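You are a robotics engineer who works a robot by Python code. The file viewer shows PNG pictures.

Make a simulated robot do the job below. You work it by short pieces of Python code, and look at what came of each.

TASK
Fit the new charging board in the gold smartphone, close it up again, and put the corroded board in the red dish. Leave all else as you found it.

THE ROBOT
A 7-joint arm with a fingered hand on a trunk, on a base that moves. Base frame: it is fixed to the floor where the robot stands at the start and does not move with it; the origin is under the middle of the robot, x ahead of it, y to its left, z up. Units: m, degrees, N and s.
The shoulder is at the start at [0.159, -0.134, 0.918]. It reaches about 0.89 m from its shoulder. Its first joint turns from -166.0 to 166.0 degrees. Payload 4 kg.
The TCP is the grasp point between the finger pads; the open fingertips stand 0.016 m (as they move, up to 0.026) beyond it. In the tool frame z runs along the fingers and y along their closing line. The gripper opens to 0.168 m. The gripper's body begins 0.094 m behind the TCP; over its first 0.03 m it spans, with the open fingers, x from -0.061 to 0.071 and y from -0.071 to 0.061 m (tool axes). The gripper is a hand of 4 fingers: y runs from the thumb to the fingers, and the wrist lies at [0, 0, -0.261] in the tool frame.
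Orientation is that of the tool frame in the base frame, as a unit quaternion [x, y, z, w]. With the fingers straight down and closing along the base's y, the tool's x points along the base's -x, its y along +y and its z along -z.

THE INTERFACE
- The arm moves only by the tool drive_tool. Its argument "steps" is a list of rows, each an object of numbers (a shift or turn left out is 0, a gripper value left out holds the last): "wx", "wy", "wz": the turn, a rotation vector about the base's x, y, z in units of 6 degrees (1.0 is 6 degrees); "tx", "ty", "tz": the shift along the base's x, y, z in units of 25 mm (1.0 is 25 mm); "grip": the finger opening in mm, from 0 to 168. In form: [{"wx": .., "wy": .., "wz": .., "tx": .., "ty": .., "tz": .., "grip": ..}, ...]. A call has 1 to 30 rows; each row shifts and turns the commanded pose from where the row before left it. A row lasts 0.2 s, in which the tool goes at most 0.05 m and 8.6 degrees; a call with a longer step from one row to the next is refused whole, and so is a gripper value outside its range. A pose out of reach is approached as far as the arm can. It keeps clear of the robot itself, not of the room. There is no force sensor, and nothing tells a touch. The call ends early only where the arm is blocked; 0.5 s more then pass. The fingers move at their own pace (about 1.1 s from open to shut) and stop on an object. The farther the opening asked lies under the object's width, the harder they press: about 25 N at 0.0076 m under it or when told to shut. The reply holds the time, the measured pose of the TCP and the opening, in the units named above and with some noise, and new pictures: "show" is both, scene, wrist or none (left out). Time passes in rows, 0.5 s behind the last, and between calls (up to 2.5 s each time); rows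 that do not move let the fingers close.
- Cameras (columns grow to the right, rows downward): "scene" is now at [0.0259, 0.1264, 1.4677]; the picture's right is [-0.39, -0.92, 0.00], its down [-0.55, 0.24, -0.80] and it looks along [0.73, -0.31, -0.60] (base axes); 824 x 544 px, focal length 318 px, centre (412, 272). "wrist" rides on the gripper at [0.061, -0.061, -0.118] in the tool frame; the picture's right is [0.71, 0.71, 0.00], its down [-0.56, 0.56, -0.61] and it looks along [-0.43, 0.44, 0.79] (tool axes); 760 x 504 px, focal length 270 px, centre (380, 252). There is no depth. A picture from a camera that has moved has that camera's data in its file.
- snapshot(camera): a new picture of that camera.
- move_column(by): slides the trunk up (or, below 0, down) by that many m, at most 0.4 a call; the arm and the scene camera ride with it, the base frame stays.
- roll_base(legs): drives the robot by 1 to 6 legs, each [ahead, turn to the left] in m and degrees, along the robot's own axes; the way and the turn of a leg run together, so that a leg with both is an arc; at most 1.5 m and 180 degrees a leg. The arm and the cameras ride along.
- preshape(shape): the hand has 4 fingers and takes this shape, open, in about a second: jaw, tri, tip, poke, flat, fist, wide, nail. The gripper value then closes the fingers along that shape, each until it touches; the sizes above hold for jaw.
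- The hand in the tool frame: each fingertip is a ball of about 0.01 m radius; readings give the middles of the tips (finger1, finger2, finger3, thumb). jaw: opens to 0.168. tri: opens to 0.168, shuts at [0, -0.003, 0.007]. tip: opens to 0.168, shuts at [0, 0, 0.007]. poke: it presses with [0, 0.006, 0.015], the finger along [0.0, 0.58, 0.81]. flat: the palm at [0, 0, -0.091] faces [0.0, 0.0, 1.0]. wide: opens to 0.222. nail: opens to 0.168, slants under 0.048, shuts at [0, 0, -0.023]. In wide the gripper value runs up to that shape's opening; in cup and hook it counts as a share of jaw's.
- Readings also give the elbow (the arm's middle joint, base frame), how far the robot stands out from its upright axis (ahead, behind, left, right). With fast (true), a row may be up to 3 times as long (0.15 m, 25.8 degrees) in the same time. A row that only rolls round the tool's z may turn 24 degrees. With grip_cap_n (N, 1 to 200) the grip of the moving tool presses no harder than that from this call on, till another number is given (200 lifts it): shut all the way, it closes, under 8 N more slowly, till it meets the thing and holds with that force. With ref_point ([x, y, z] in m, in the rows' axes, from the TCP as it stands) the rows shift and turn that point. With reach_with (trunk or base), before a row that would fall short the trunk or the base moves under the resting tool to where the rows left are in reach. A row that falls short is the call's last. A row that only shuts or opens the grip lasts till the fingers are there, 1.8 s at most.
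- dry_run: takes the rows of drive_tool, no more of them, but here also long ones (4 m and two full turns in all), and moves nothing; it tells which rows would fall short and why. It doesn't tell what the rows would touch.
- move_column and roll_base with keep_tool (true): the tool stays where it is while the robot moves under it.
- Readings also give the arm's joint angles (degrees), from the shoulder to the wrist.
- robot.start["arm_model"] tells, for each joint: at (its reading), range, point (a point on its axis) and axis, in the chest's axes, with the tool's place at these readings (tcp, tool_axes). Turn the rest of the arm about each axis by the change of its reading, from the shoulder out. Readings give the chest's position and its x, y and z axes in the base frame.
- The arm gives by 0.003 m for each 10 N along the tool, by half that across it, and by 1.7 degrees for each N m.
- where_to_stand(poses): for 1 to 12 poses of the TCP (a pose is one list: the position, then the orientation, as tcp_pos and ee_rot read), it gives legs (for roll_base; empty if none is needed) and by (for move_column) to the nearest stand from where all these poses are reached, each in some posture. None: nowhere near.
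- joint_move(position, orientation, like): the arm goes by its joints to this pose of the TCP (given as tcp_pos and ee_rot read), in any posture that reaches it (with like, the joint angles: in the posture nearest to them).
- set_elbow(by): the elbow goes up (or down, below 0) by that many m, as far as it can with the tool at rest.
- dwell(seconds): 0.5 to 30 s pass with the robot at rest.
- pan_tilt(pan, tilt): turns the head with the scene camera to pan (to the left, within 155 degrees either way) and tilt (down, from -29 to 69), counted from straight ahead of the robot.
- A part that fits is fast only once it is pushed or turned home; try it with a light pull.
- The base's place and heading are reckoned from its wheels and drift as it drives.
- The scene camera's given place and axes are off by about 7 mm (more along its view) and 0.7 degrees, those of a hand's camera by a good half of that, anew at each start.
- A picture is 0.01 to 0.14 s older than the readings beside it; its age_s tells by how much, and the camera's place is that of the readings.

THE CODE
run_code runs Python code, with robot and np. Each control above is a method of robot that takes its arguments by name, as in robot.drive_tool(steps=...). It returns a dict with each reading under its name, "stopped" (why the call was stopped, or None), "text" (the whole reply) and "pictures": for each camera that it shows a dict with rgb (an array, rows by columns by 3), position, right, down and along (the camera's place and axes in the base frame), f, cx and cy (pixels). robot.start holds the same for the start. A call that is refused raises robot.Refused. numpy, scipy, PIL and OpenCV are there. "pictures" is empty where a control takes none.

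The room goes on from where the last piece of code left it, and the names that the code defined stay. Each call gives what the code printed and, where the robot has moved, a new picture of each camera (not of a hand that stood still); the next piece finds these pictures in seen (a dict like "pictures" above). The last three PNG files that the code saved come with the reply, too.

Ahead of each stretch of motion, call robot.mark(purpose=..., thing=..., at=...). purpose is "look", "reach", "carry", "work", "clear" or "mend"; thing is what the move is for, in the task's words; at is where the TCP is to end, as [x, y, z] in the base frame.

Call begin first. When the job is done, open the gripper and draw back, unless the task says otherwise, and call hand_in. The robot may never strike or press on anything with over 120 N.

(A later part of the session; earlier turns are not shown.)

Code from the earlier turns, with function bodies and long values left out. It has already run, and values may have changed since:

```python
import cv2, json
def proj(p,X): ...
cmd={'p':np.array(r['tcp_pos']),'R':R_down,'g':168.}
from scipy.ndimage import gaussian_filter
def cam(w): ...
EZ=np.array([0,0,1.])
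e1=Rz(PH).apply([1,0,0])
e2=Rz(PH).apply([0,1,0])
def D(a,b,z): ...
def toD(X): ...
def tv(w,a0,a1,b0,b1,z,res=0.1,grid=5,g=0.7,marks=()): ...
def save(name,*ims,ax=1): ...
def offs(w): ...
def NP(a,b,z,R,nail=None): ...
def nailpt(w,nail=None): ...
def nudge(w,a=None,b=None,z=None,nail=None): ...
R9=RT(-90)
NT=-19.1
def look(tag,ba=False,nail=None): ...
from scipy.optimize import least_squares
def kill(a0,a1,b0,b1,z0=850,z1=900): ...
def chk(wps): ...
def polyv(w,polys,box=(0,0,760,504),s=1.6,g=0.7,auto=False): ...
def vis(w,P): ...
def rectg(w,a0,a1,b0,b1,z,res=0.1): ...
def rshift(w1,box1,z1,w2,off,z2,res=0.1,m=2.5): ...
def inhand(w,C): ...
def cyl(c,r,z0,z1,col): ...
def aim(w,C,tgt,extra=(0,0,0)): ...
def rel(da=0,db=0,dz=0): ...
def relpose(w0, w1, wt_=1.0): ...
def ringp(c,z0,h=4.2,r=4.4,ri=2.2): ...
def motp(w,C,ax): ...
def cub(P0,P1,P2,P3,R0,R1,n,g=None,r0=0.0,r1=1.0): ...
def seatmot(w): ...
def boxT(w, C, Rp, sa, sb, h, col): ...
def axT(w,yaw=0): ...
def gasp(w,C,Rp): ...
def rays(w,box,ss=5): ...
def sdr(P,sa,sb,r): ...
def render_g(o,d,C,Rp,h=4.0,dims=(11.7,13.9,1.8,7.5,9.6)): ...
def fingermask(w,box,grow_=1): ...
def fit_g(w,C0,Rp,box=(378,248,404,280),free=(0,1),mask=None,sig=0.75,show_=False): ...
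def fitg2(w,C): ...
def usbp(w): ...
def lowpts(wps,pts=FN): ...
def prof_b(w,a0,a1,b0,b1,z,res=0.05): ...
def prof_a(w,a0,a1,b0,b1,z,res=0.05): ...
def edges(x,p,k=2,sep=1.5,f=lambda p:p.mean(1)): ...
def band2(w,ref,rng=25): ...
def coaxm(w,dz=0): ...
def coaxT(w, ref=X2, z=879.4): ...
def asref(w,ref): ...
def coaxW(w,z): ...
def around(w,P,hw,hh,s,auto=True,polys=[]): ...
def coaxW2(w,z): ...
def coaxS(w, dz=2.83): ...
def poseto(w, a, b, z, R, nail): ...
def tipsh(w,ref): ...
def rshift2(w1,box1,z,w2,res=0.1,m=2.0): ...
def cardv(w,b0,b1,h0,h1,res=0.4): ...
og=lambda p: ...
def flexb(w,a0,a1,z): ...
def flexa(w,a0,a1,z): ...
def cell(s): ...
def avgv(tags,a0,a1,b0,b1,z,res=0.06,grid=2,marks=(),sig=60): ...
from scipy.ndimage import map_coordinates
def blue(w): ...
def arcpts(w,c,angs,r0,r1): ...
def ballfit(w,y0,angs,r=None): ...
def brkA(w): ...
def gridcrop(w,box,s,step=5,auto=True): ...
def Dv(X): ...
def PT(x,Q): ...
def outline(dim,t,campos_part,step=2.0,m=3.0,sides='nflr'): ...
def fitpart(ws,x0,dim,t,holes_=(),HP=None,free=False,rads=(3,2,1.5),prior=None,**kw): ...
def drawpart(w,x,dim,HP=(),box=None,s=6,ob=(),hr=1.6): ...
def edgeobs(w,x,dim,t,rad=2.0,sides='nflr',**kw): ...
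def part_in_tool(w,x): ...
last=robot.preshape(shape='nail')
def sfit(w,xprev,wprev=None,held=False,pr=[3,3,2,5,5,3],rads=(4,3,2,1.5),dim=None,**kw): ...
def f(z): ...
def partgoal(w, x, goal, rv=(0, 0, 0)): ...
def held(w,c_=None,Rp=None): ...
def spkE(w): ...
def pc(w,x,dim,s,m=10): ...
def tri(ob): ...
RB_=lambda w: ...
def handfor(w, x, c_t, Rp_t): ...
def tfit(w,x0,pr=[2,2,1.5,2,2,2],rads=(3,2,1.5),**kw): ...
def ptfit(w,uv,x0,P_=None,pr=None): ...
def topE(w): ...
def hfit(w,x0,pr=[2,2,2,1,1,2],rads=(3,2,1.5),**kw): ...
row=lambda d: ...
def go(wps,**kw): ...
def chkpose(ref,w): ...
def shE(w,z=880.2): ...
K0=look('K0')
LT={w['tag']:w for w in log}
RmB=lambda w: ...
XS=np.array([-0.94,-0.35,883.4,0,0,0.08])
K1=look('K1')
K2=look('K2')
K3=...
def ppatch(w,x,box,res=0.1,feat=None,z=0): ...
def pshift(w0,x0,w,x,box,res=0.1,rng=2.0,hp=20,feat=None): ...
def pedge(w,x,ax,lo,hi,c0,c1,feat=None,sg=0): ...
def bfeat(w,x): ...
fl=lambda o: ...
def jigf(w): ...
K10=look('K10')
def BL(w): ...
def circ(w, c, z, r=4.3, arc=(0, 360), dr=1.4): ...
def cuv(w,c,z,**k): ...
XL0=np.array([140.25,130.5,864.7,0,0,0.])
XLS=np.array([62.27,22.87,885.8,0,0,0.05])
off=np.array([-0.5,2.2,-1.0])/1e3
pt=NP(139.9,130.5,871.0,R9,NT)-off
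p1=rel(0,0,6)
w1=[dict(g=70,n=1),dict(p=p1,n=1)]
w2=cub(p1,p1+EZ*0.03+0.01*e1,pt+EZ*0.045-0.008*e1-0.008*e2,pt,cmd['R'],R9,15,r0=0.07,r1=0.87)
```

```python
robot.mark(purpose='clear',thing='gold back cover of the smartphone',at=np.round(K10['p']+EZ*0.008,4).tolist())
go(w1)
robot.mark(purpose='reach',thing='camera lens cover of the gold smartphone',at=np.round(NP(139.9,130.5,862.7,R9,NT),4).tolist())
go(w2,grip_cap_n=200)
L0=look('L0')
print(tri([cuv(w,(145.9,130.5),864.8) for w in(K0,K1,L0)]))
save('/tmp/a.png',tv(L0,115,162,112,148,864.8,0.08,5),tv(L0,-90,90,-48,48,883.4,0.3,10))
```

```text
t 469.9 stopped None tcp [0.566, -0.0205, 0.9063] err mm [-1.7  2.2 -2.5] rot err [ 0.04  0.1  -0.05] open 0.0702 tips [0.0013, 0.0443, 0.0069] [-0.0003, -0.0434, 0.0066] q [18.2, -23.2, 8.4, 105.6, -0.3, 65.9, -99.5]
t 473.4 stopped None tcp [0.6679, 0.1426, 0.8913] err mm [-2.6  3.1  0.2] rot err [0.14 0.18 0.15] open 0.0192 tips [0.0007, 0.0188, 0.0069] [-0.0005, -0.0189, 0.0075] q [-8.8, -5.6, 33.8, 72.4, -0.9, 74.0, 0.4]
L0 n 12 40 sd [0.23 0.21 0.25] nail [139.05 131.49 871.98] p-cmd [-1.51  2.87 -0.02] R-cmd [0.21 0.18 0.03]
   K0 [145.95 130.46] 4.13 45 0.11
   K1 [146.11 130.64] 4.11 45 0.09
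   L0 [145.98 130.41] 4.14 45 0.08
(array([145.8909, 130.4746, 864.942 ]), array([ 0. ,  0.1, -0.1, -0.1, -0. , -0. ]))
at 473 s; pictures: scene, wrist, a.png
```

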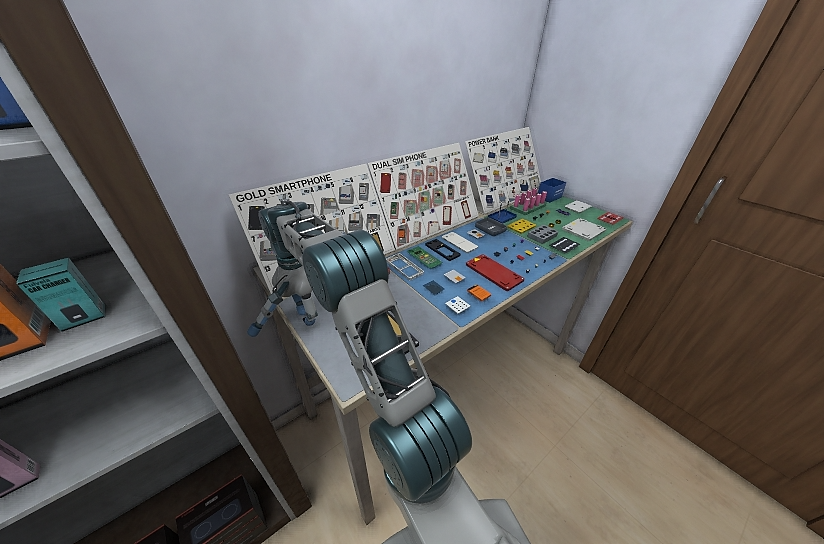

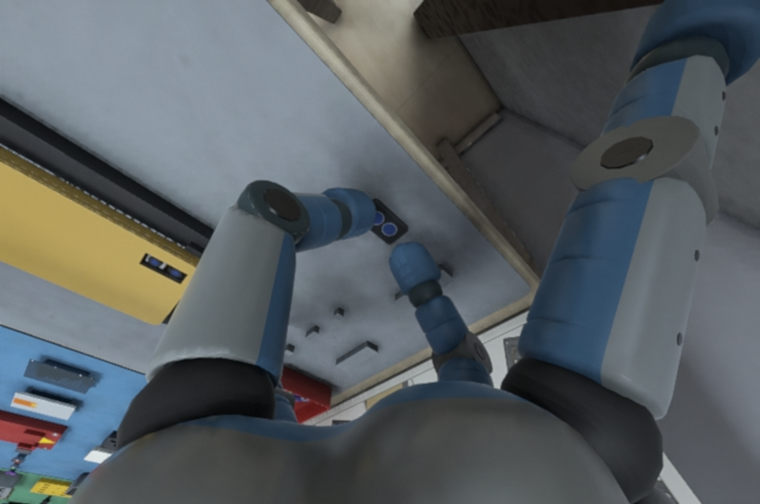

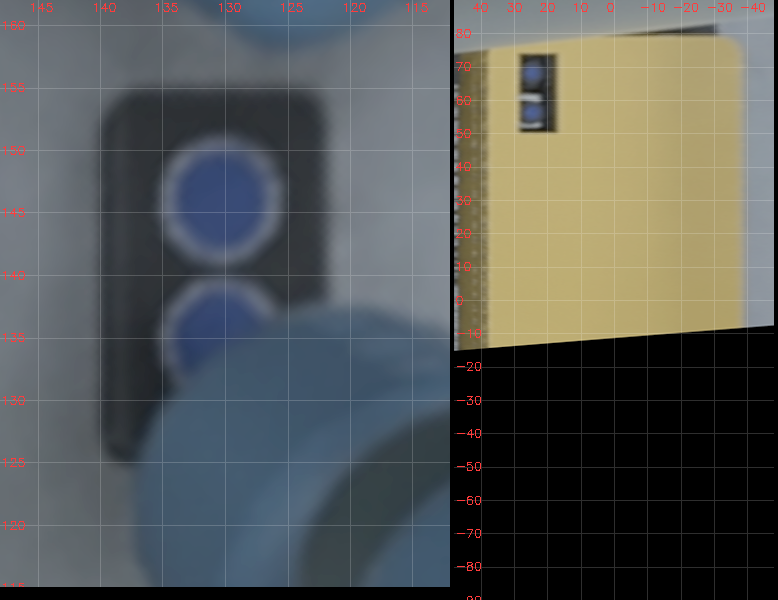

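```python
go([dict(p=nudge(L0,139.9,130.7,862.7,NT),n=3),dict(n=1)])
L1=look('L1'); n1=nailpt(L1,NT)
if abs(n1[2]-862.5)<0.55 and abs(n1[1]-130.5)<1.2 and abs(n1[0]-140)<1.5:
    go([dict(g=15,n=1),dict(g=8.5,n=1),dict(n=3)])
    L2=look('L2'); print(last['fingertips']); cuv(L2,(145.9,130.5),864.85)
    save('/tmp/a.png',tv(L2,115,162,112,148,864.8,0.08,5),tv(L1,115,162,112,148,864.8,0.08,5))
```

```text
t 474.4 stopped None tcp [0.6707, 0.1406, 0.88] err mm [-0.8  1.6 -1.8] rot err [0.3  0.2  0.15] open 0.0191 tips [0.0007, 0.0188, 0.0069] [-0.0005, -0.0189, 0.0075] q [-8.6, -5.7, 34.3, 73.4, -0.9, 72.4, 0.2]
L1 n 11 36 sd [0.26 0.17 0.24] nail [139.96 130.47 862.03] p-cmd [-1.37  2.66 -0.69] R-cmd [0.23 0.25 0.11]
t 476.3 stopped None tcp [0.6707, 0.1404, 0.88] err mm [-0.8  1.4 -1.8] rot err [0.3  0.2  0.15] open 0.0191 tips [0.0001, 0.0148, 0.0051] [0.0002, -0.0152, 0.0049] q [-8.6, -5.7, 34.2, 73.5, -0.8, 72.4, 0.2]
L2 n 9 40 sd [0.3  0.19 0.29] nail [139.35 130.45 862.09] p-cmd [-1.99  2.48 -0.63] R-cmd [0.25 0.17 0.14]
[[0.1011, 0.0003, 0.0036], [0.0001, 0.0148, 0.0051], [-0.1043, 0.0001, 0.0018], [0.0002, -0.0152, 0.0049]]
   L2 [145.45 130.33] 3.96 45 0.06
at 476 s; pictures: scene, wrist, a.png
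```

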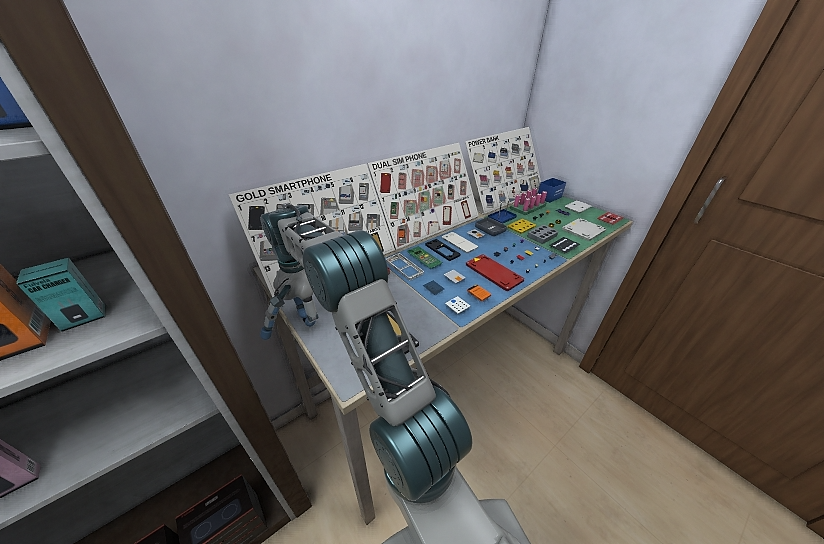

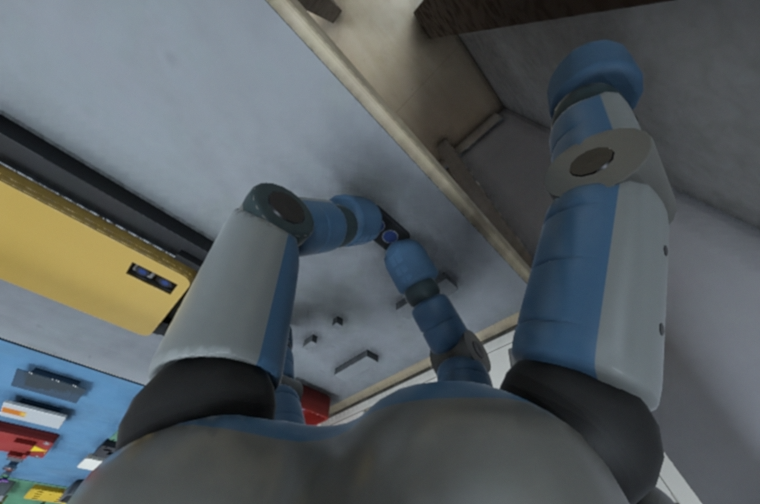

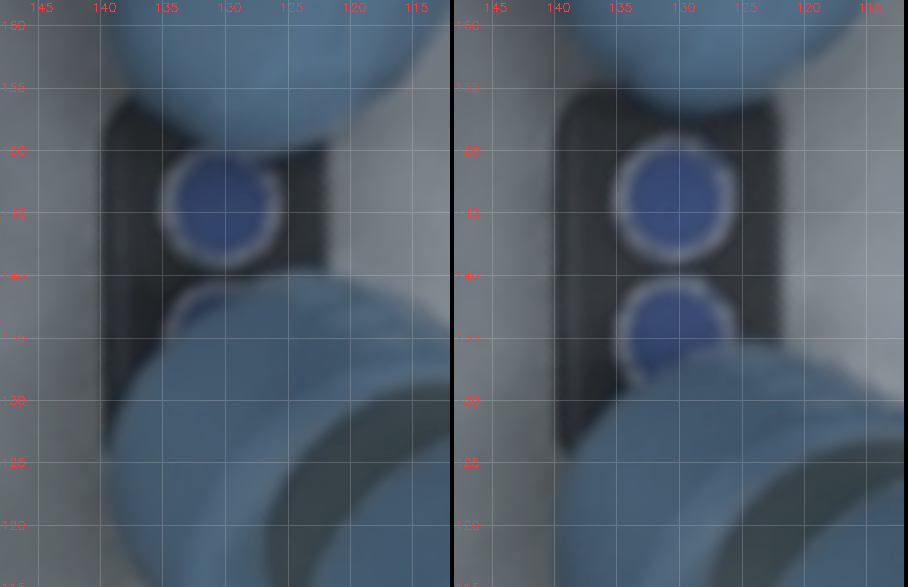

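```python
print(kill(122,158,118,143,862.5,870))
robot.mark(purpose='carry',thing='camera lens cover of the gold smartphone',at=np.round(NP(62.0,22.9,883.5,R9,NT),4).tolist())
go([dict(p=rel(0,0,3),n=1),dict(p=rel(0,0,8),n=1),dict(p=rel(-1,-1,16),n=1),dict(p=rel(-3,-3,24),n=1)],grip_cap_n=8)
L3=look('L3'); print(last['fingertips'])
bx=(340,185,450,290)
save('/tmp/a.png',polyv(L2,[],bx,8),polyv(L3,[],bx,8))
```

```text
3
t 477.6 stopped None tcp [0.6695, 0.1376, 0.905] err mm [ 0.1  2.3 -0.8] rot err [0.3  0.2  0.15] open 0.0183 tips [0.0001, 0.0148, 0.0051] [0.0002, -0.0152, 0.0049] q [-8.5, -5.3, 32.9, 70.7, -1.1, 76.4, 0.0]
L3 n 19 48 sd [0.19 0.13 0.16] nail [138.16 126.77 886.3 ] p-cmd [-0.08  2.28 -0.42] R-cmd [0.26 0.1  0.12]
[[0.0971, -0.0008, 0.0056], [0.0001, 0.0148, 0.0051], [-0.0973, -0.0001, 0.0048], [0.0002, -0.0152, 0.0049]]
at 478 s; pictures: scene, wrist, a.png
```

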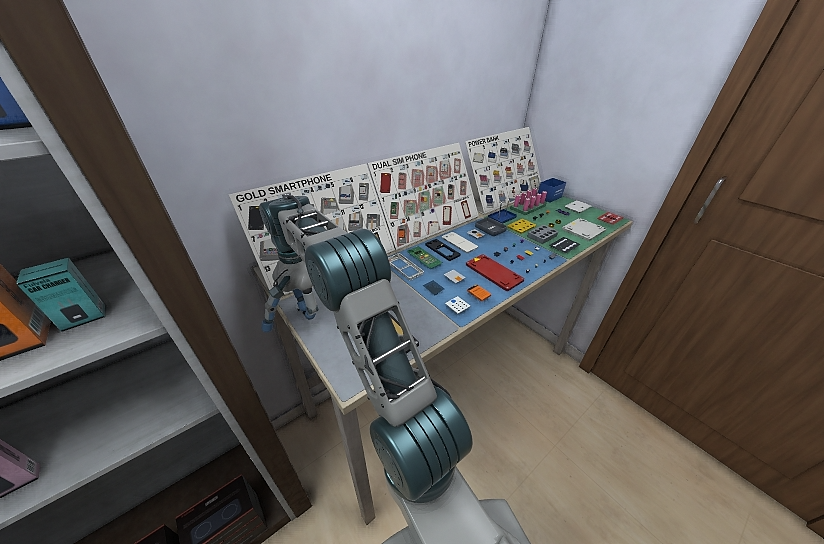

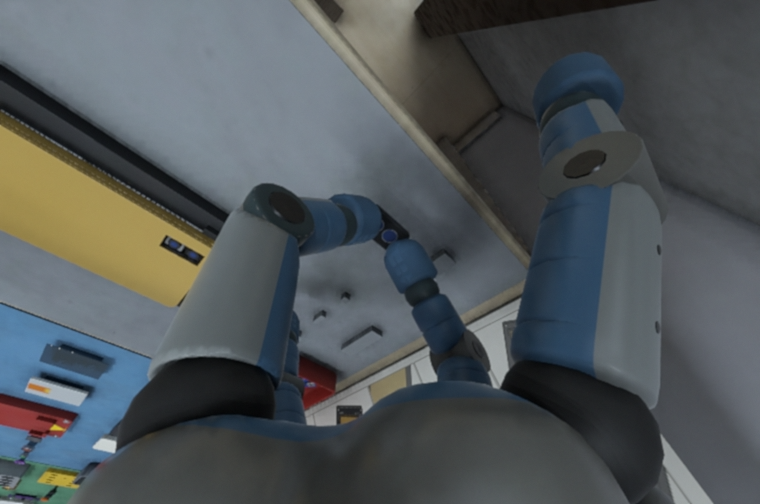

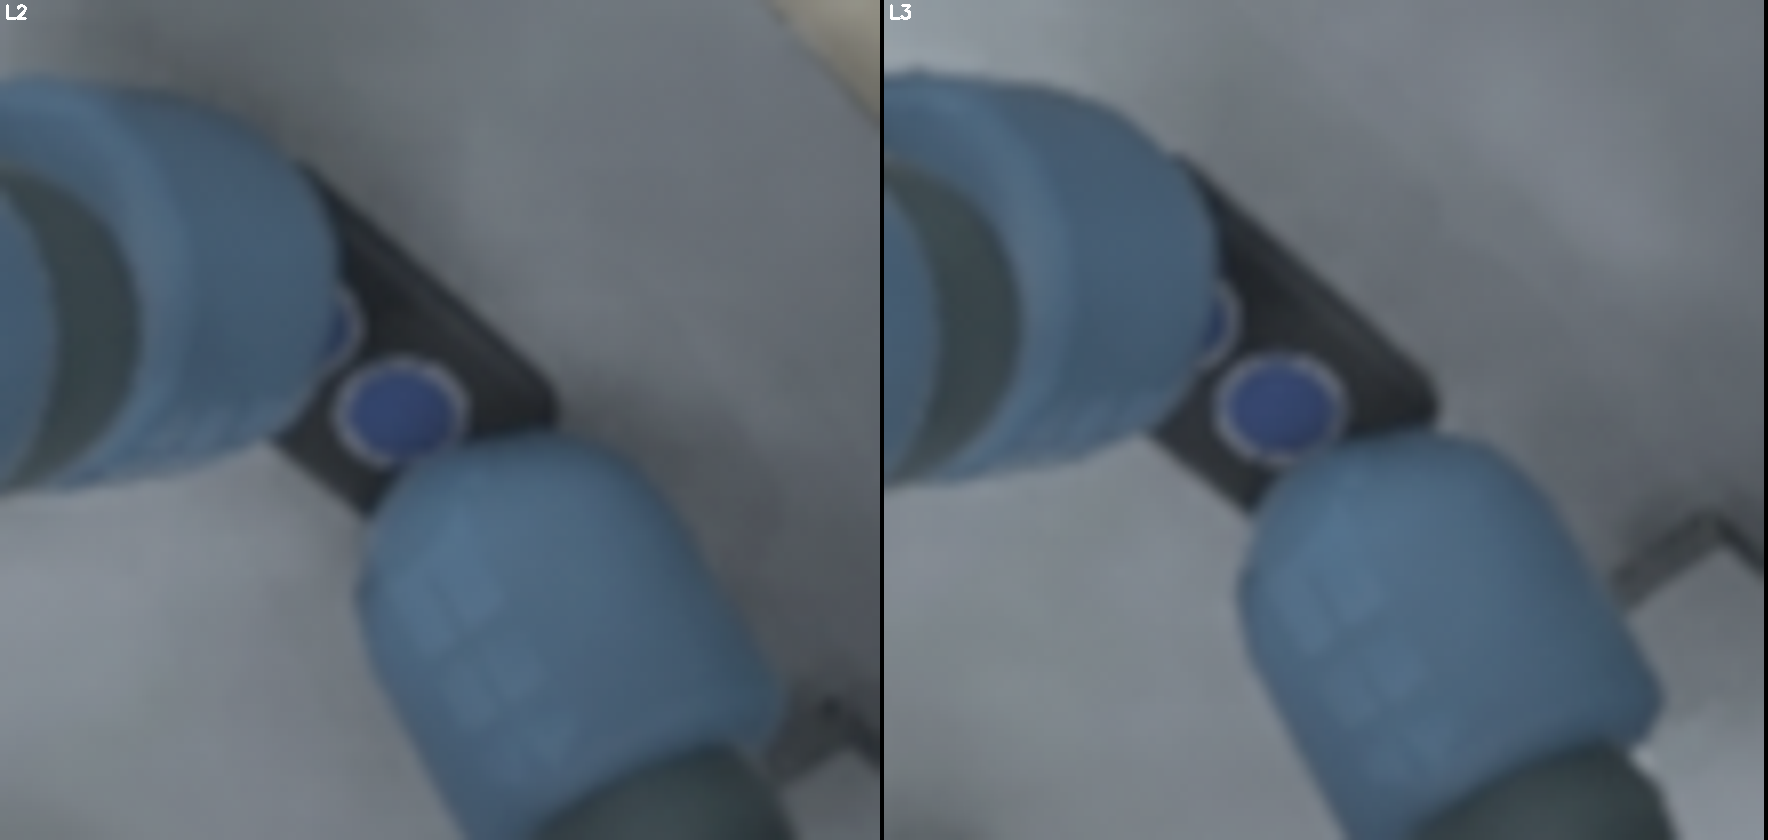

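```python
def lensfit(w,x):
    # far lens centre seen in w, at the height x predicts -> pose of the cover
    f=PT(x,[[5.62,0,0]])[0]; c,r,n,e=circ(w,f[:2],f[2],arc=(50,310)); y=x.copy(); y[:2]+=c-f[:2]; print('  lens',w['tag'],np.round(y,2),round(r,2),n,round(e,2)); return y
xl2=lensfit(L2,np.array([139.9,130.4,864.85,0,0,0.]))
cL,RpL=part_in_tool(L2,xl2); print(cL)
xl3=lensfit(L3,held(L3,cL,RpL)); cL,RpL=part_in_tool(L3,xl3); print(cL)
tg=partgoal(L3,xl3,(62.27,22.87,890.0),(0,0,0.05))
tg['p']=tg['p']+offs(L3)-np.array([-0.3,1.6,-0.6])/1e3
p0=cmd['p'].copy()
wps=cub(p0,p0+EZ*0.014-0.012*e2-0.008*e1,tg['p']+EZ*0.018+0.003*e2+0.002*e1,tg['p'],cmd['R'],tg['R'],10)
chk(wps); print([np.round(toD(w_['p']),1).tolist() for w_ in wps])
go(wps)
L4=look('L4'); xl4=lensfit(L4,held(L4,cL,RpL))
save('/tmp/a.png',tv(L4,40,85,5,41,xl4[2],0.08,5),tv(L4,30,110,-10,60,883.4,0.14,5),tv(LT['lens_grip3'],30,110,-10,60,883.4,0.14,5))
```

```text
lens L2 [139.87 130.33 864.85   0.     0.     0.  ] 3.98 33 0.05
[-0.1161  0.511  16.3381]
  lens L3 [138.11 126.74 889.06  -0.    -0.07  -0.02] 4.04 33 0.05
[-0.0143 -0.0483 16.3389]
10 max step 21.2 0.0 every row is in reach
[[135.1, 120.8, 908.7], [129.8, 113.3, 911.8], [121.3, 101.7, 914.8], [110.2, 86.5, 917.2], [97.7, 69.4, 918.4], [85.4, 52.8, 918.2], [75.0, 38.7, 916.7], [67.7, 28.6, 913.9], [63.6, 23.1, 910.4], [62.2, 21.2, 906.9]]
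t 480.1 stopped None tcp [0.6221, 0.0175, 0.9069] err mm [-0.7  1.3 -0. ] rot err [-0.1   0.17  0.09] open 0.0183 tips [0.0001, 0.0148, 0.0051] [0.0002, -0.0152, 0.0049] q [0.9, -4.0, 18.6, 92.1, 0.4, 69.5, -12.2]
L4 n 112 116 sd [0.06 0.07 0.05] nail [ 62.72  23.35 887.83] p-cmd [ 0.    2.29 -0.01] R-cmd [-0.2   0.18  0.06]
  lens L4 [ 62.54  23.38 890.59  -0.43   0.19  -0.  ] 3.99 33 0.09
at 480 s; pictures: scene, wrist, a.png
```

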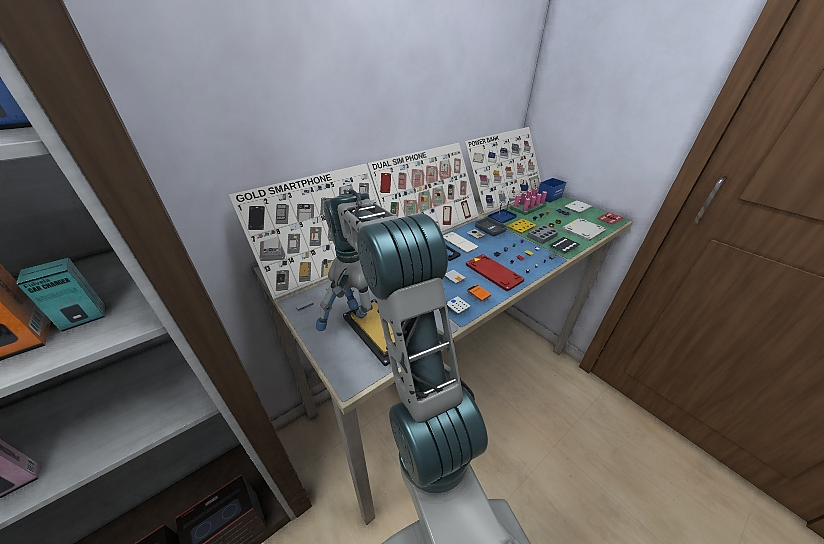

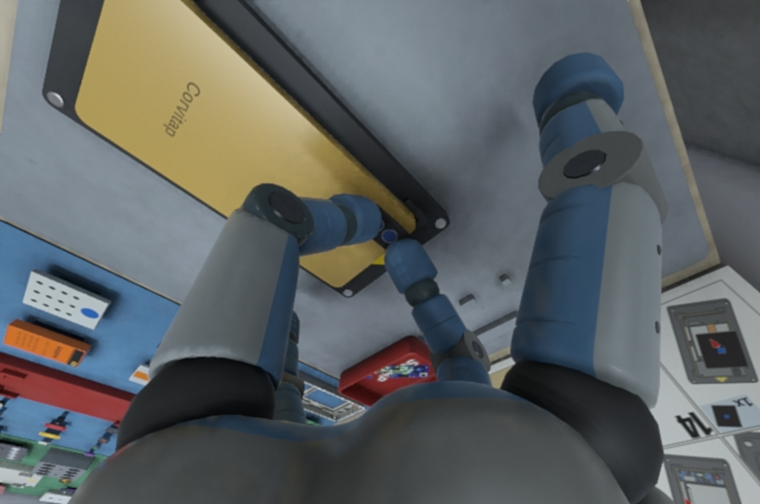

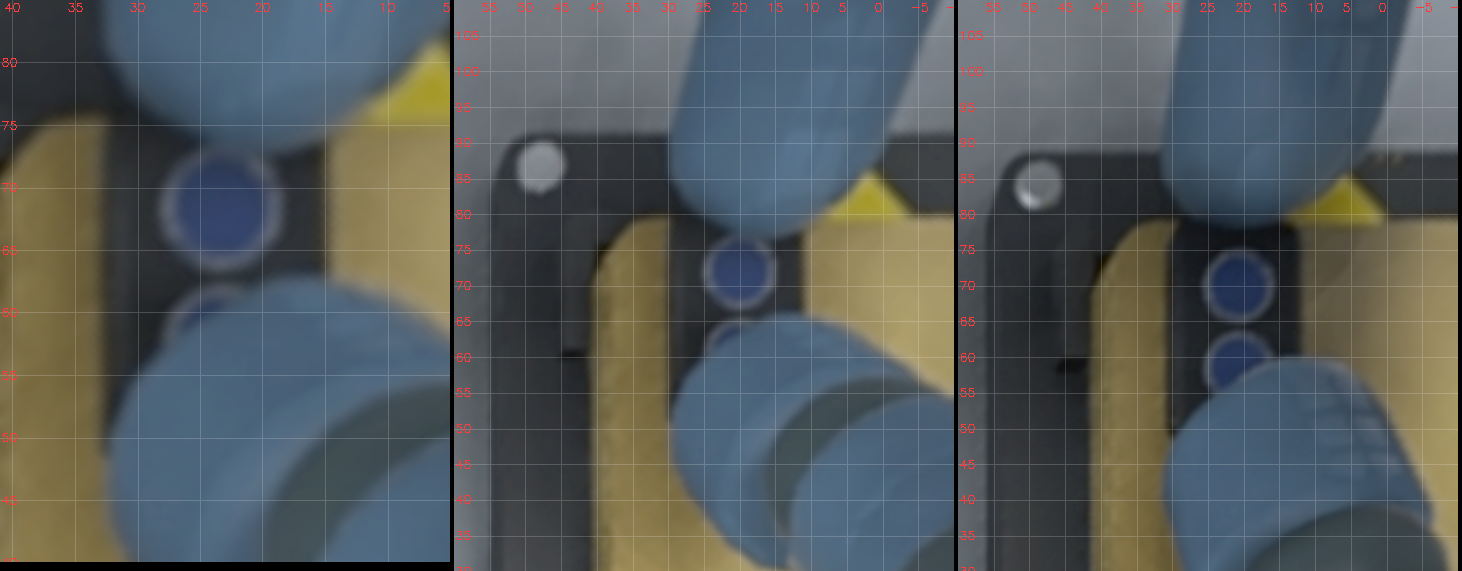

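```python
RL=LT['lens_hover2']
def reg(w): return [np.round(pshift(RL,XS,w,XS,b),2).tolist() for b in((-48.5,-40.5,8,17),)],rshift2(RL,(94,104,39,50),872,w),rshift2(RL,(94,104,-50,-39),872,w),[float(pedge(w,XS,0,77.5,83.5,c,c+8,RmB,-1)) for c in(-28,-18)],[float(pedge(w,XS,1,-41,-35.5,c,c+20,RmB,1)) for c in(-50,52)]
for w in(RL,LT['lens_d1'],LT['lens_up2'],L4): print(w['tag'],reg(w))
def ledges(w,x,f=None,sg=(-1,1)): return dict(r=[float(pedge(w,x,1,-10.5,-6.5,c,c+3,f,sg[0])) for c in(0,3,6)],l=[float(pedge(w,x,1,7.5,12,c,c+3,f,sg[1])) for c in(-9,-5,0,5,8)])
print(ledges(RL,XLS,RmB)); print(ledges(L4,xl4,RmB)); print(ledges(L3,xl3),ledges(L2,xl2),ledges(L1,XL0))
```

```text
lens_hover2 ([[-0.0, -0.0, 1.0]], (0.0, 0.0, 1.0), (0.0, -0.0, 1.0), [80.5, 80.45], [-37.55, -38.4])
lens_d1 ([[0.1, 0.03, 0.99]], (-0.14, 0.16, 0.99), (-0.07, 0.18, 0.98), [80.4, 80.4], [-40.4, -37.8])
lens_up2 ([[-0.06, -0.12, 0.99]], (0.09, 0.07, 0.99), (0.23, -0.1, 0.99), [80.6, 80.7], [-38.6, -38.7])
L4 ([[0.05, -0.05, 0.99]], (0.37, 0.02, 0.98), (0.33, -0.17, 0.99), [80.7, 80.7], [-38.55, -38.8])
{'r': [-8.6, -8.5, -8.6], 'l': [9.55, 9.65, 9.5, 9.55, 9.55]}
{'r': [-8.65, -8.65, -8.7], 'l': [9.45, 9.6, 9.6, 9.75, 9.55]}
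{'r': [-8.6, -8.6, -8.55], 'l': [9.5, 9.6, 9.65, 9.65, 9.65]} {'r': [-8.6, -8.65, -8.5], 'l': [9.6, 9.65, 9.7, 9.75, 9.75]} {'r': [-8.8, -8.8, -8.8], 'l': [9.5, 9.55, 9.55, 9.6, 9.55]}
at 480 s; pictures: none, as the robot has not moved
```

```python
cL,RpL=part_in_tool(L4,xl4)
tg=partgoal(L4,xl4,(62.45,22.95,887.9),(-0.1,0.05,0.0))
go([dict(p=tg['p'],R=tg['R'],n=2),dict(n=1)])
L5=look('L5'); xl5=lensfit(L5,held(L5,cL,RpL)); print(reg(L5))
```

```text
t 480.8 stopped None tcp [0.6232, 0.0171, 0.9025] err mm [ 0.4  1.4 -1.8] rot err [-0.18  0.01 -0.01] open 0.0183 tips [0.0001, 0.0148, 0.0051] [0.0002, -0.0152, 0.0049] q [1.1, -3.8, 18.6, 92.8, -0.8, 68.7, -11.6]
L5 n 104 106 sd [0.06 0.08 0.05] nail [ 62.51  23.05 885.09] p-cmd [-0.19  2.35 -0.06] R-cmd [-0.14  0.05  0.05]
  lens L5 [ 62.34  23.06 887.85  -0.07  -0.09  -0.02] 4.03 33 0.11
([[0.06, 0.02, 0.99]], (0.29, 0.13, 0.98), (0.22, -0.01, 0.97), [80.75, 80.6], [-38.45, -38.7])
at 481 s; pictures: scene, wrist
```

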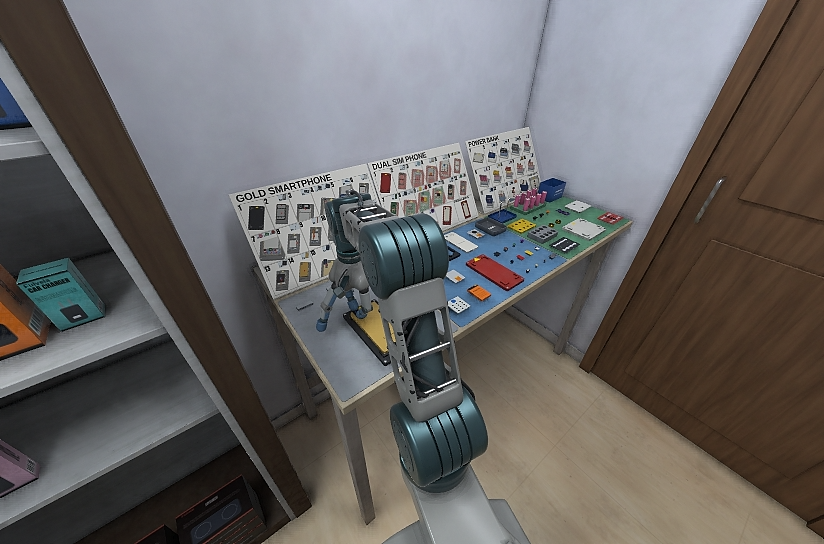

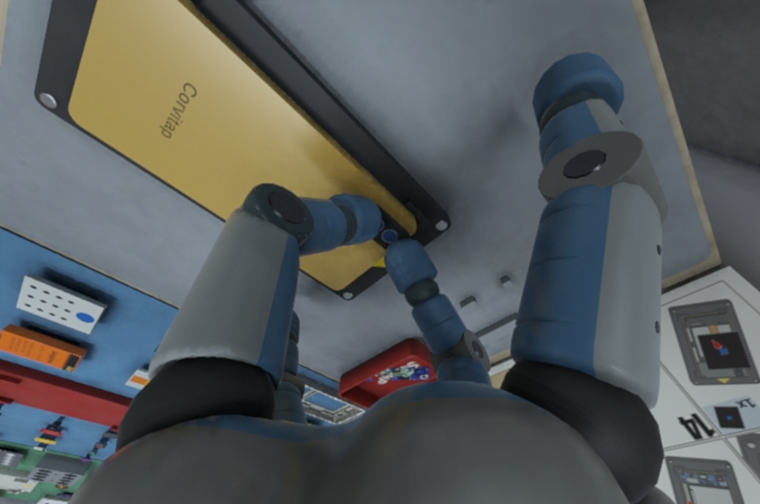

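```python
go([dict(p=rel(0.05,-0.1,-2.9),n=3),dict(n=1)])
L6=look('L6'); xl6=lensfit(L6,held(L6,cL,RpL)); print(reg(L6)); lensfit(L6,XLS); print(ledges(L6,XLS,RmB),ledges(RL,XLS,RmB))
```

```text
t 481.7 stopped None tcp [0.6229, 0.0166, 0.901] err mm [ 0.   1.  -0.4] rot err [-0.09 -0.06 -0.01] open 0.0183 tips [0.0001, 0.0148, 0.0051] [0.0002, -0.0152, 0.0049] q [1.1, -3.8, 18.6, 93.2, -0.8, 68.2, -11.6]
L6 n 102 104 sd [0.06 0.07 0.05] nail [ 62.31  22.8  882.81] p-cmd [-0.42  2.13  0.56] R-cmd [-0.11 -0.02  0.06]
  lens L6 [ 62.18  22.74 885.57  -0.06  -0.17  -0.01] 4.03 33 0.08
([[0.03, -0.0, 0.99]], (0.21, 0.03, 0.98), (0.19, -0.2, 0.99), [80.5, 80.55], [-38.5, -38.65])
  lens L6 [ 62.06  22.83 885.8    0.     0.     0.05] 4.01 33 0.1
{'r': [-8.6, -8.65, -8.6], 'l': [9.4, 9.4, 9.4, 9.5, 9.5]} {'r': [-8.6, -8.5, -8.6], 'l': [9.55, 9.65, 9.5, 9.55, 9.55]}
at 482 s; pictures: scene, wrist
```

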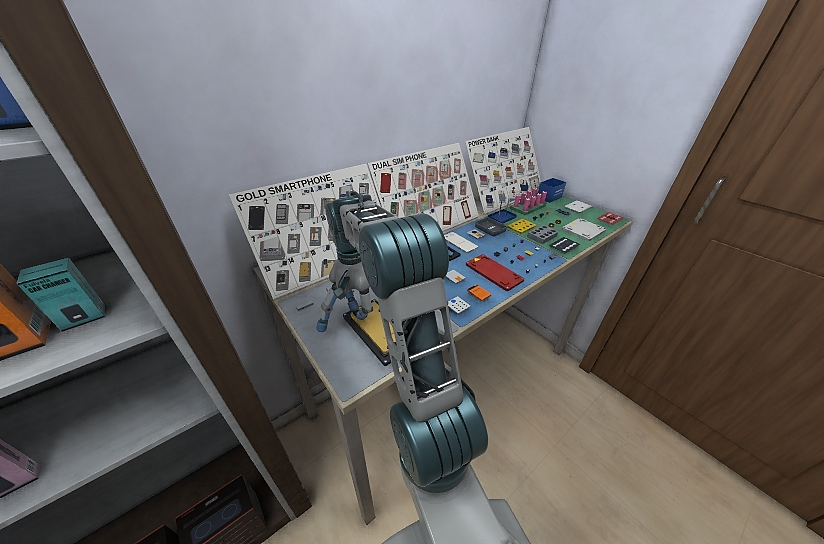

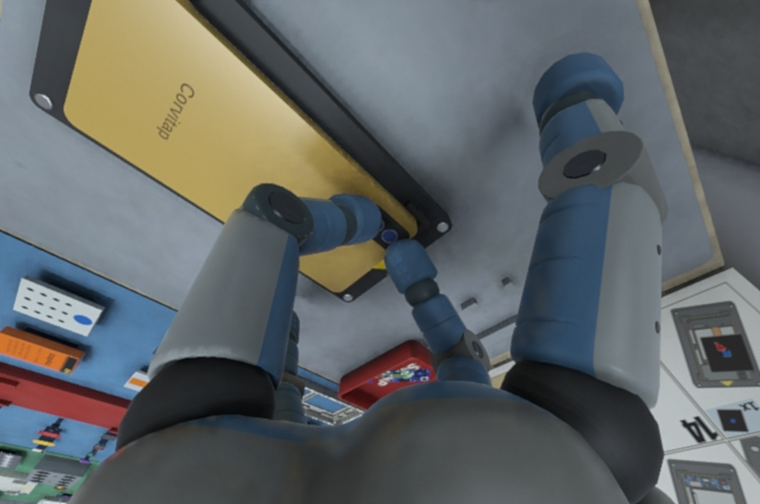

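```python
robot.mark(purpose='work',thing='camera lens cover of the gold smartphone',at=np.round(L6['p'],4).tolist())
go([dict(p=rel(0,0,-4.2),n=3),dict(n=1)])
L7=look('L7'); lensfit(L7,XLS); print(ledges(L7,XLS,RmB))
go([dict(p=rel(0,0,6.7),n=4)])
L8=look('L8'); lensfit(L8,XLS); print(ledges(L8,XLS,RmB),reg(L8))
```

```text
t 482.6 stopped None tcp [0.6221, 0.0169, 0.8994] err mm [-0.8  1.3  2.2] rot err [-0.16 -0.15 -0.01] open 0.0188 tips [0.0001, 0.0148, 0.0051] [0.0002, -0.0152, 0.0049] q [1.1, -3.8, 18.7, 93.4, -0.7, 67.8, -11.6]
L7 n 104 107 sd [0.06 0.07 0.05] nail [ 62.18  22.8  881.96] p-cmd [-0.59  2.1   3.91] R-cmd [-0.11 -0.15  0.05]
  lens L7 [ 62.09  22.89 885.8    0.     0.     0.05] 3.98 33 0.09
{'r': [-8.7, -8.5, -8.55], 'l': [9.6, 9.45, 9.4, 9.45, 9.65]}
t 483.6 stopped None tcp [0.6222, 0.0169, 0.8998] err mm [-0.7  1.3 -4.1] rot err [-0.04  0.19 -0.08] open 0.0186 tips [0.0001, 0.0148, 0.0051] [0.0002, -0.0152, 0.0049] q [1.1, -3.8, 18.7, 93.1, -0.8, 68.3, -11.6]
L8 n 98 100 sd [0.07 0.08 0.05] nail [ 62.14  22.79 882.29] p-cmd [-0.54  2.08 -2.46] R-cmd [-0.11  0.11  0.06]
  lens L8 [ 62.04  22.75 885.8    0.     0.     0.05] 3.89 33 0.1
{'r': [-8.7, -8.65, -8.65], 'l': [9.5, 9.5, 9.25, 9.5, 9.45]} ([[0.04, -0.02, 0.99]], (0.18, 0.17, 0.98), (0.15, -0.12, 0.99), [80.7, 80.6], [-38.5, -38.7])
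at 484 s; pictures: scene, wrist
```

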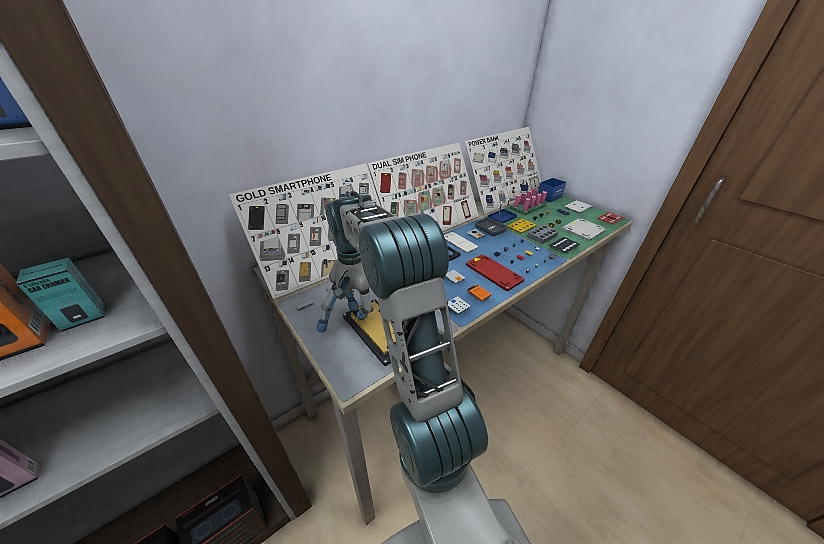

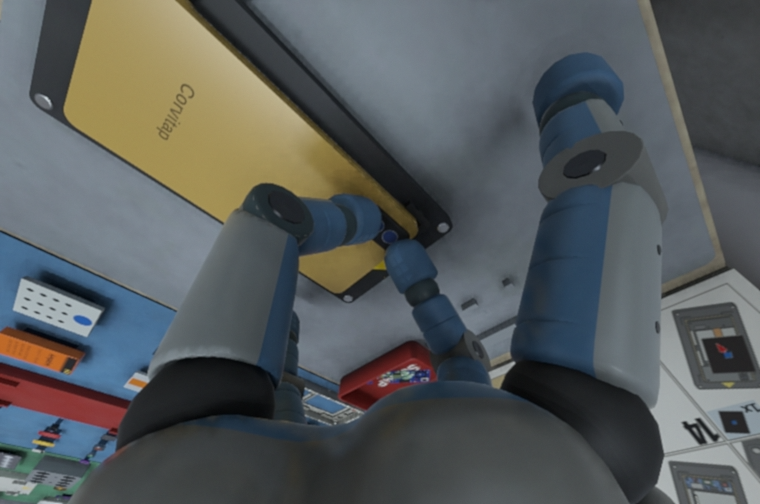

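```python
robot.mark(purpose='clear',thing='camera lens cover of the gold smartphone',at=np.round(D(30,15,1010),4).tolist())
w1=[dict(g=30,n=1),dict(p=rel(0,0,6),n=1),dict(p=rel(-1,0,18),g=60,n=1),dict(p=rel(-3,-1,32),g=90,n=1),dict(p=rel(-5,-1,42),n=1)]
chk(w1); go(w1)
L9=look('L9')
for c in((56.7,22.9),(67.9,22.9)): cuv(L9,c,885.8); cuv(RL,c,885.8)
print(ledges(L9,XLS,RmB),reg(L9))
save('/tmp/a.png',tv(L9,-90,110,-55,55,883.4,0.17,10),tv(RL,-90,110,-55,55,883.4,0.17,10))
```

```text
5 max step 14.2 0.0 every row is in reach
t 485.5 stopped None tcp [0.6175, 0.0156, 0.9457] err mm [-0.8  2.3 -0.2] rot err [-0.11  0.1  -0.01] open 0.0892 tips [0.0, 0.0539, 0.0075] [0.0001, -0.0548, 0.007] q [1.2, -3.5, 15.7, 88.3, -1.2, 76.0, -11.5]
L9 n 62 73 sd [0.08 0.09 0.08] nail [ 57.45  22.16 927.73] p-cmd [-0.33  2.54  0.98] R-cmd [-0.18  0.12  0.05]
   L9 [57.01 22.42] 4.11 45 0.09
   lens_hover2 [56.78 22.87] 4.08 45 0.1
   L9 [68.08 22.64] 4.11 45 0.12
   lens_hover2 [67.95 22.85] 4.1 45 0.09
{'r': [-8.9, -8.85, -8.85], 'l': [8.95, 8.95, 8.95, 9.05, 8.95]} ([[-0.2, -0.37, 0.97]], (0.44, -0.26, 0.99), (0.46, -0.39, 0.97), [80.95, 81.0], [-35.9, -39.2])
at 486 s; pictures: scene, wrist, a.png
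```

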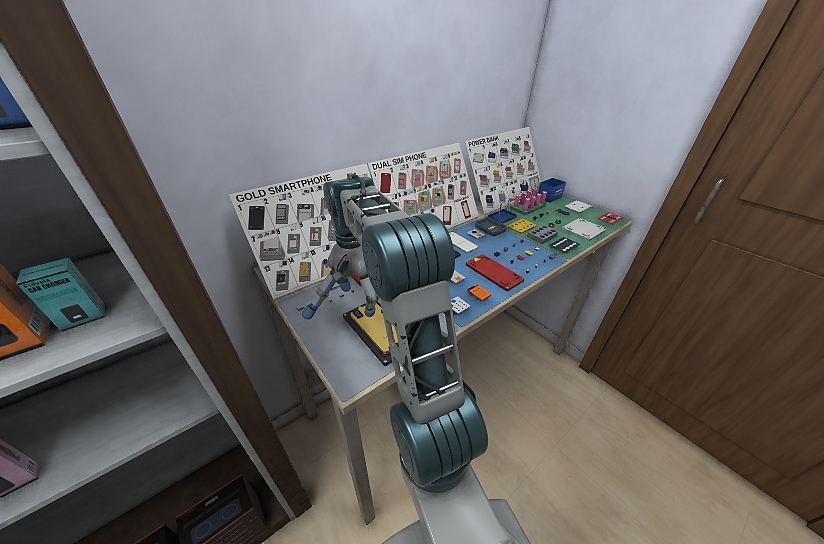

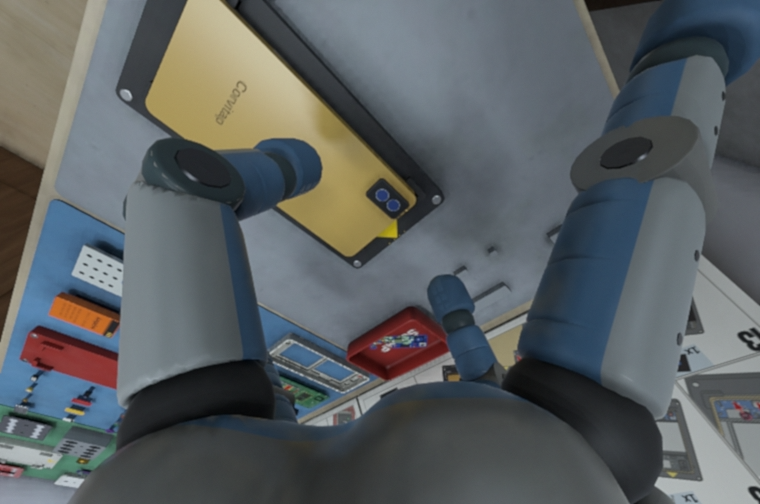

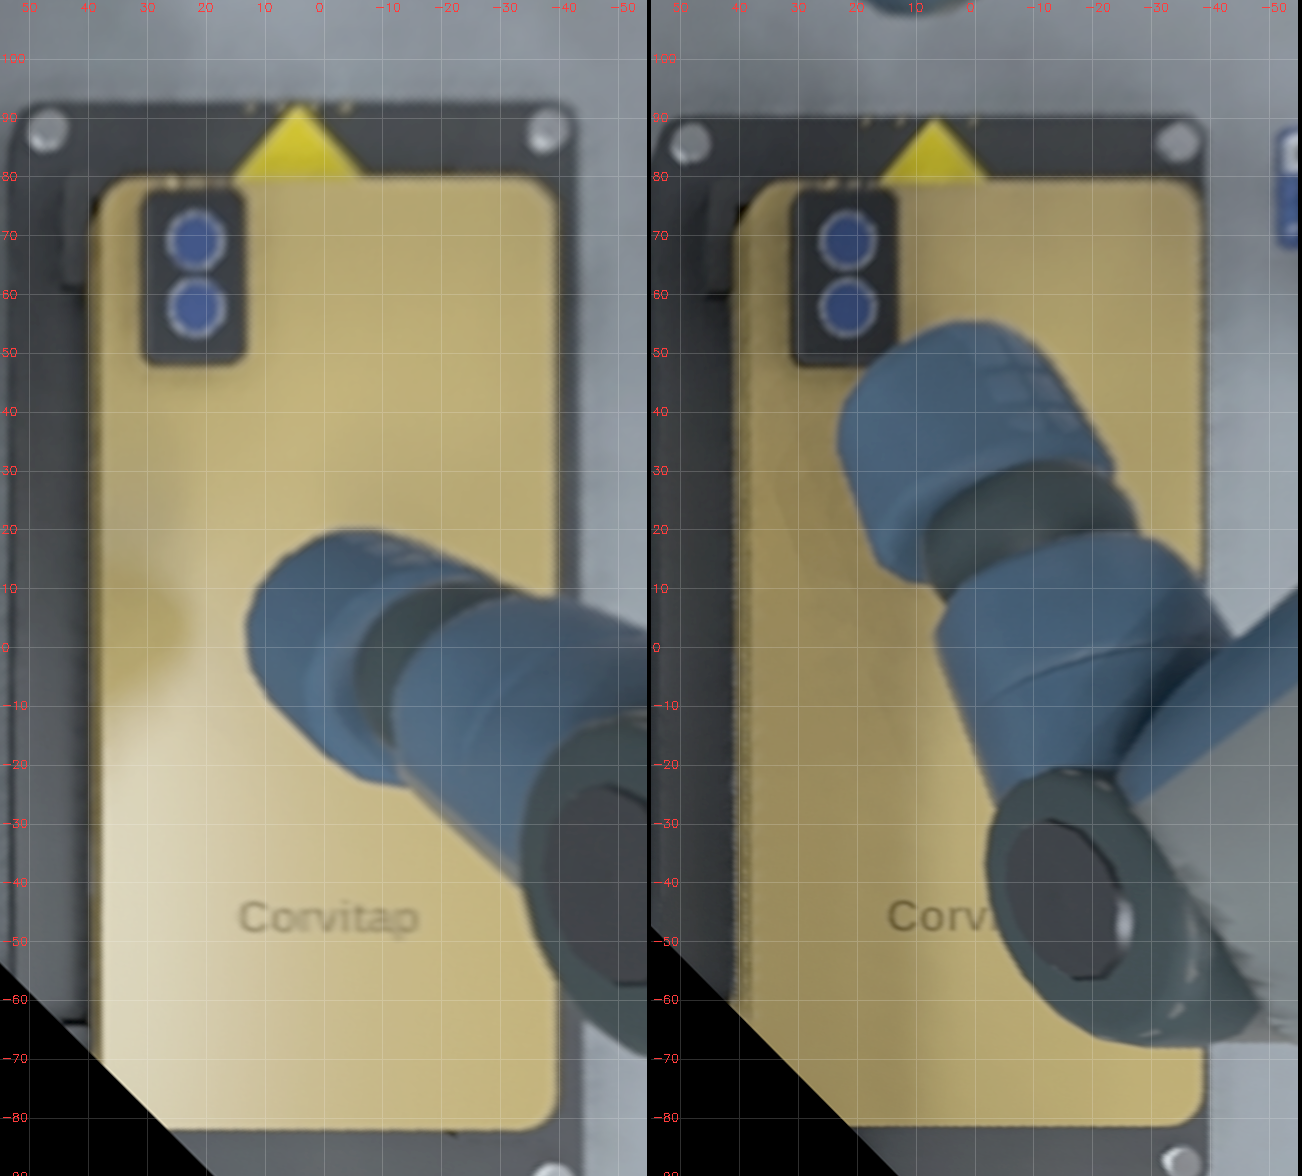

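```python
p0=cmd['p'].copy(); pt=D(0,0,1040)
robot.mark(purpose='clear',thing='gold smartphone',at=np.round(pt,4).tolist())
wps=cub(p0,p0+EZ*0.035-0.006*e1,pt-EZ*0.025+0.022*e1+0.008*e2,pt,cmd['R'],cmd['R'],7)
chk(wps); go(wps)
s1=robot.snapshot(camera='scene')['pictures']['scene']; s0=robot.start['pictures']['scene']
print(np.round(s0['position'],3),np.round(s1['position'],3),np.round(s0['along'],2),np.round(s1['along'],2))
from PIL import Image
def big(p,b,s=4): return cv2.resize(p['rgb'][b[1]:b[3],b[0]:b[2]],None,fx=s,fy=s,interpolation=cv2.INTER_CUBIC)
Image.fromarray(np.vstack([big(s0,(220,120,650,420),3),big(s1,(220,120,650,420),3)])).save('/tmp/a.png')
wl=robot.snapshot(camera='wrist')['pictures']['wrist']
Image.fromarray(big(wl,(0,0,760,504),2)).save('/tmp/b.png')
```

```text
7 max step 20.2 0.0 every row is in reach
t 487.4 stopped None tcp [0.5683, -0.0167, 1.0367] err mm [ 0.2  3.5 -3.3] rot err [-0.25 -0.08  0.08] open 0.0891 tips [0.0, 0.0539, 0.0075] [0.0001, -0.0548, 0.007] q [1.8, 0.3, 4.6, 84.2, -0.1, 91.1, -17.0]
[0.026 0.126 1.468] [0.026 0.126 1.468] [ 0.73 -0.31 -0.6 ] [ 0.73 -0.31 -0.6 ]
at 487 s; pictures: scene, wrist, a.png, b.png
```

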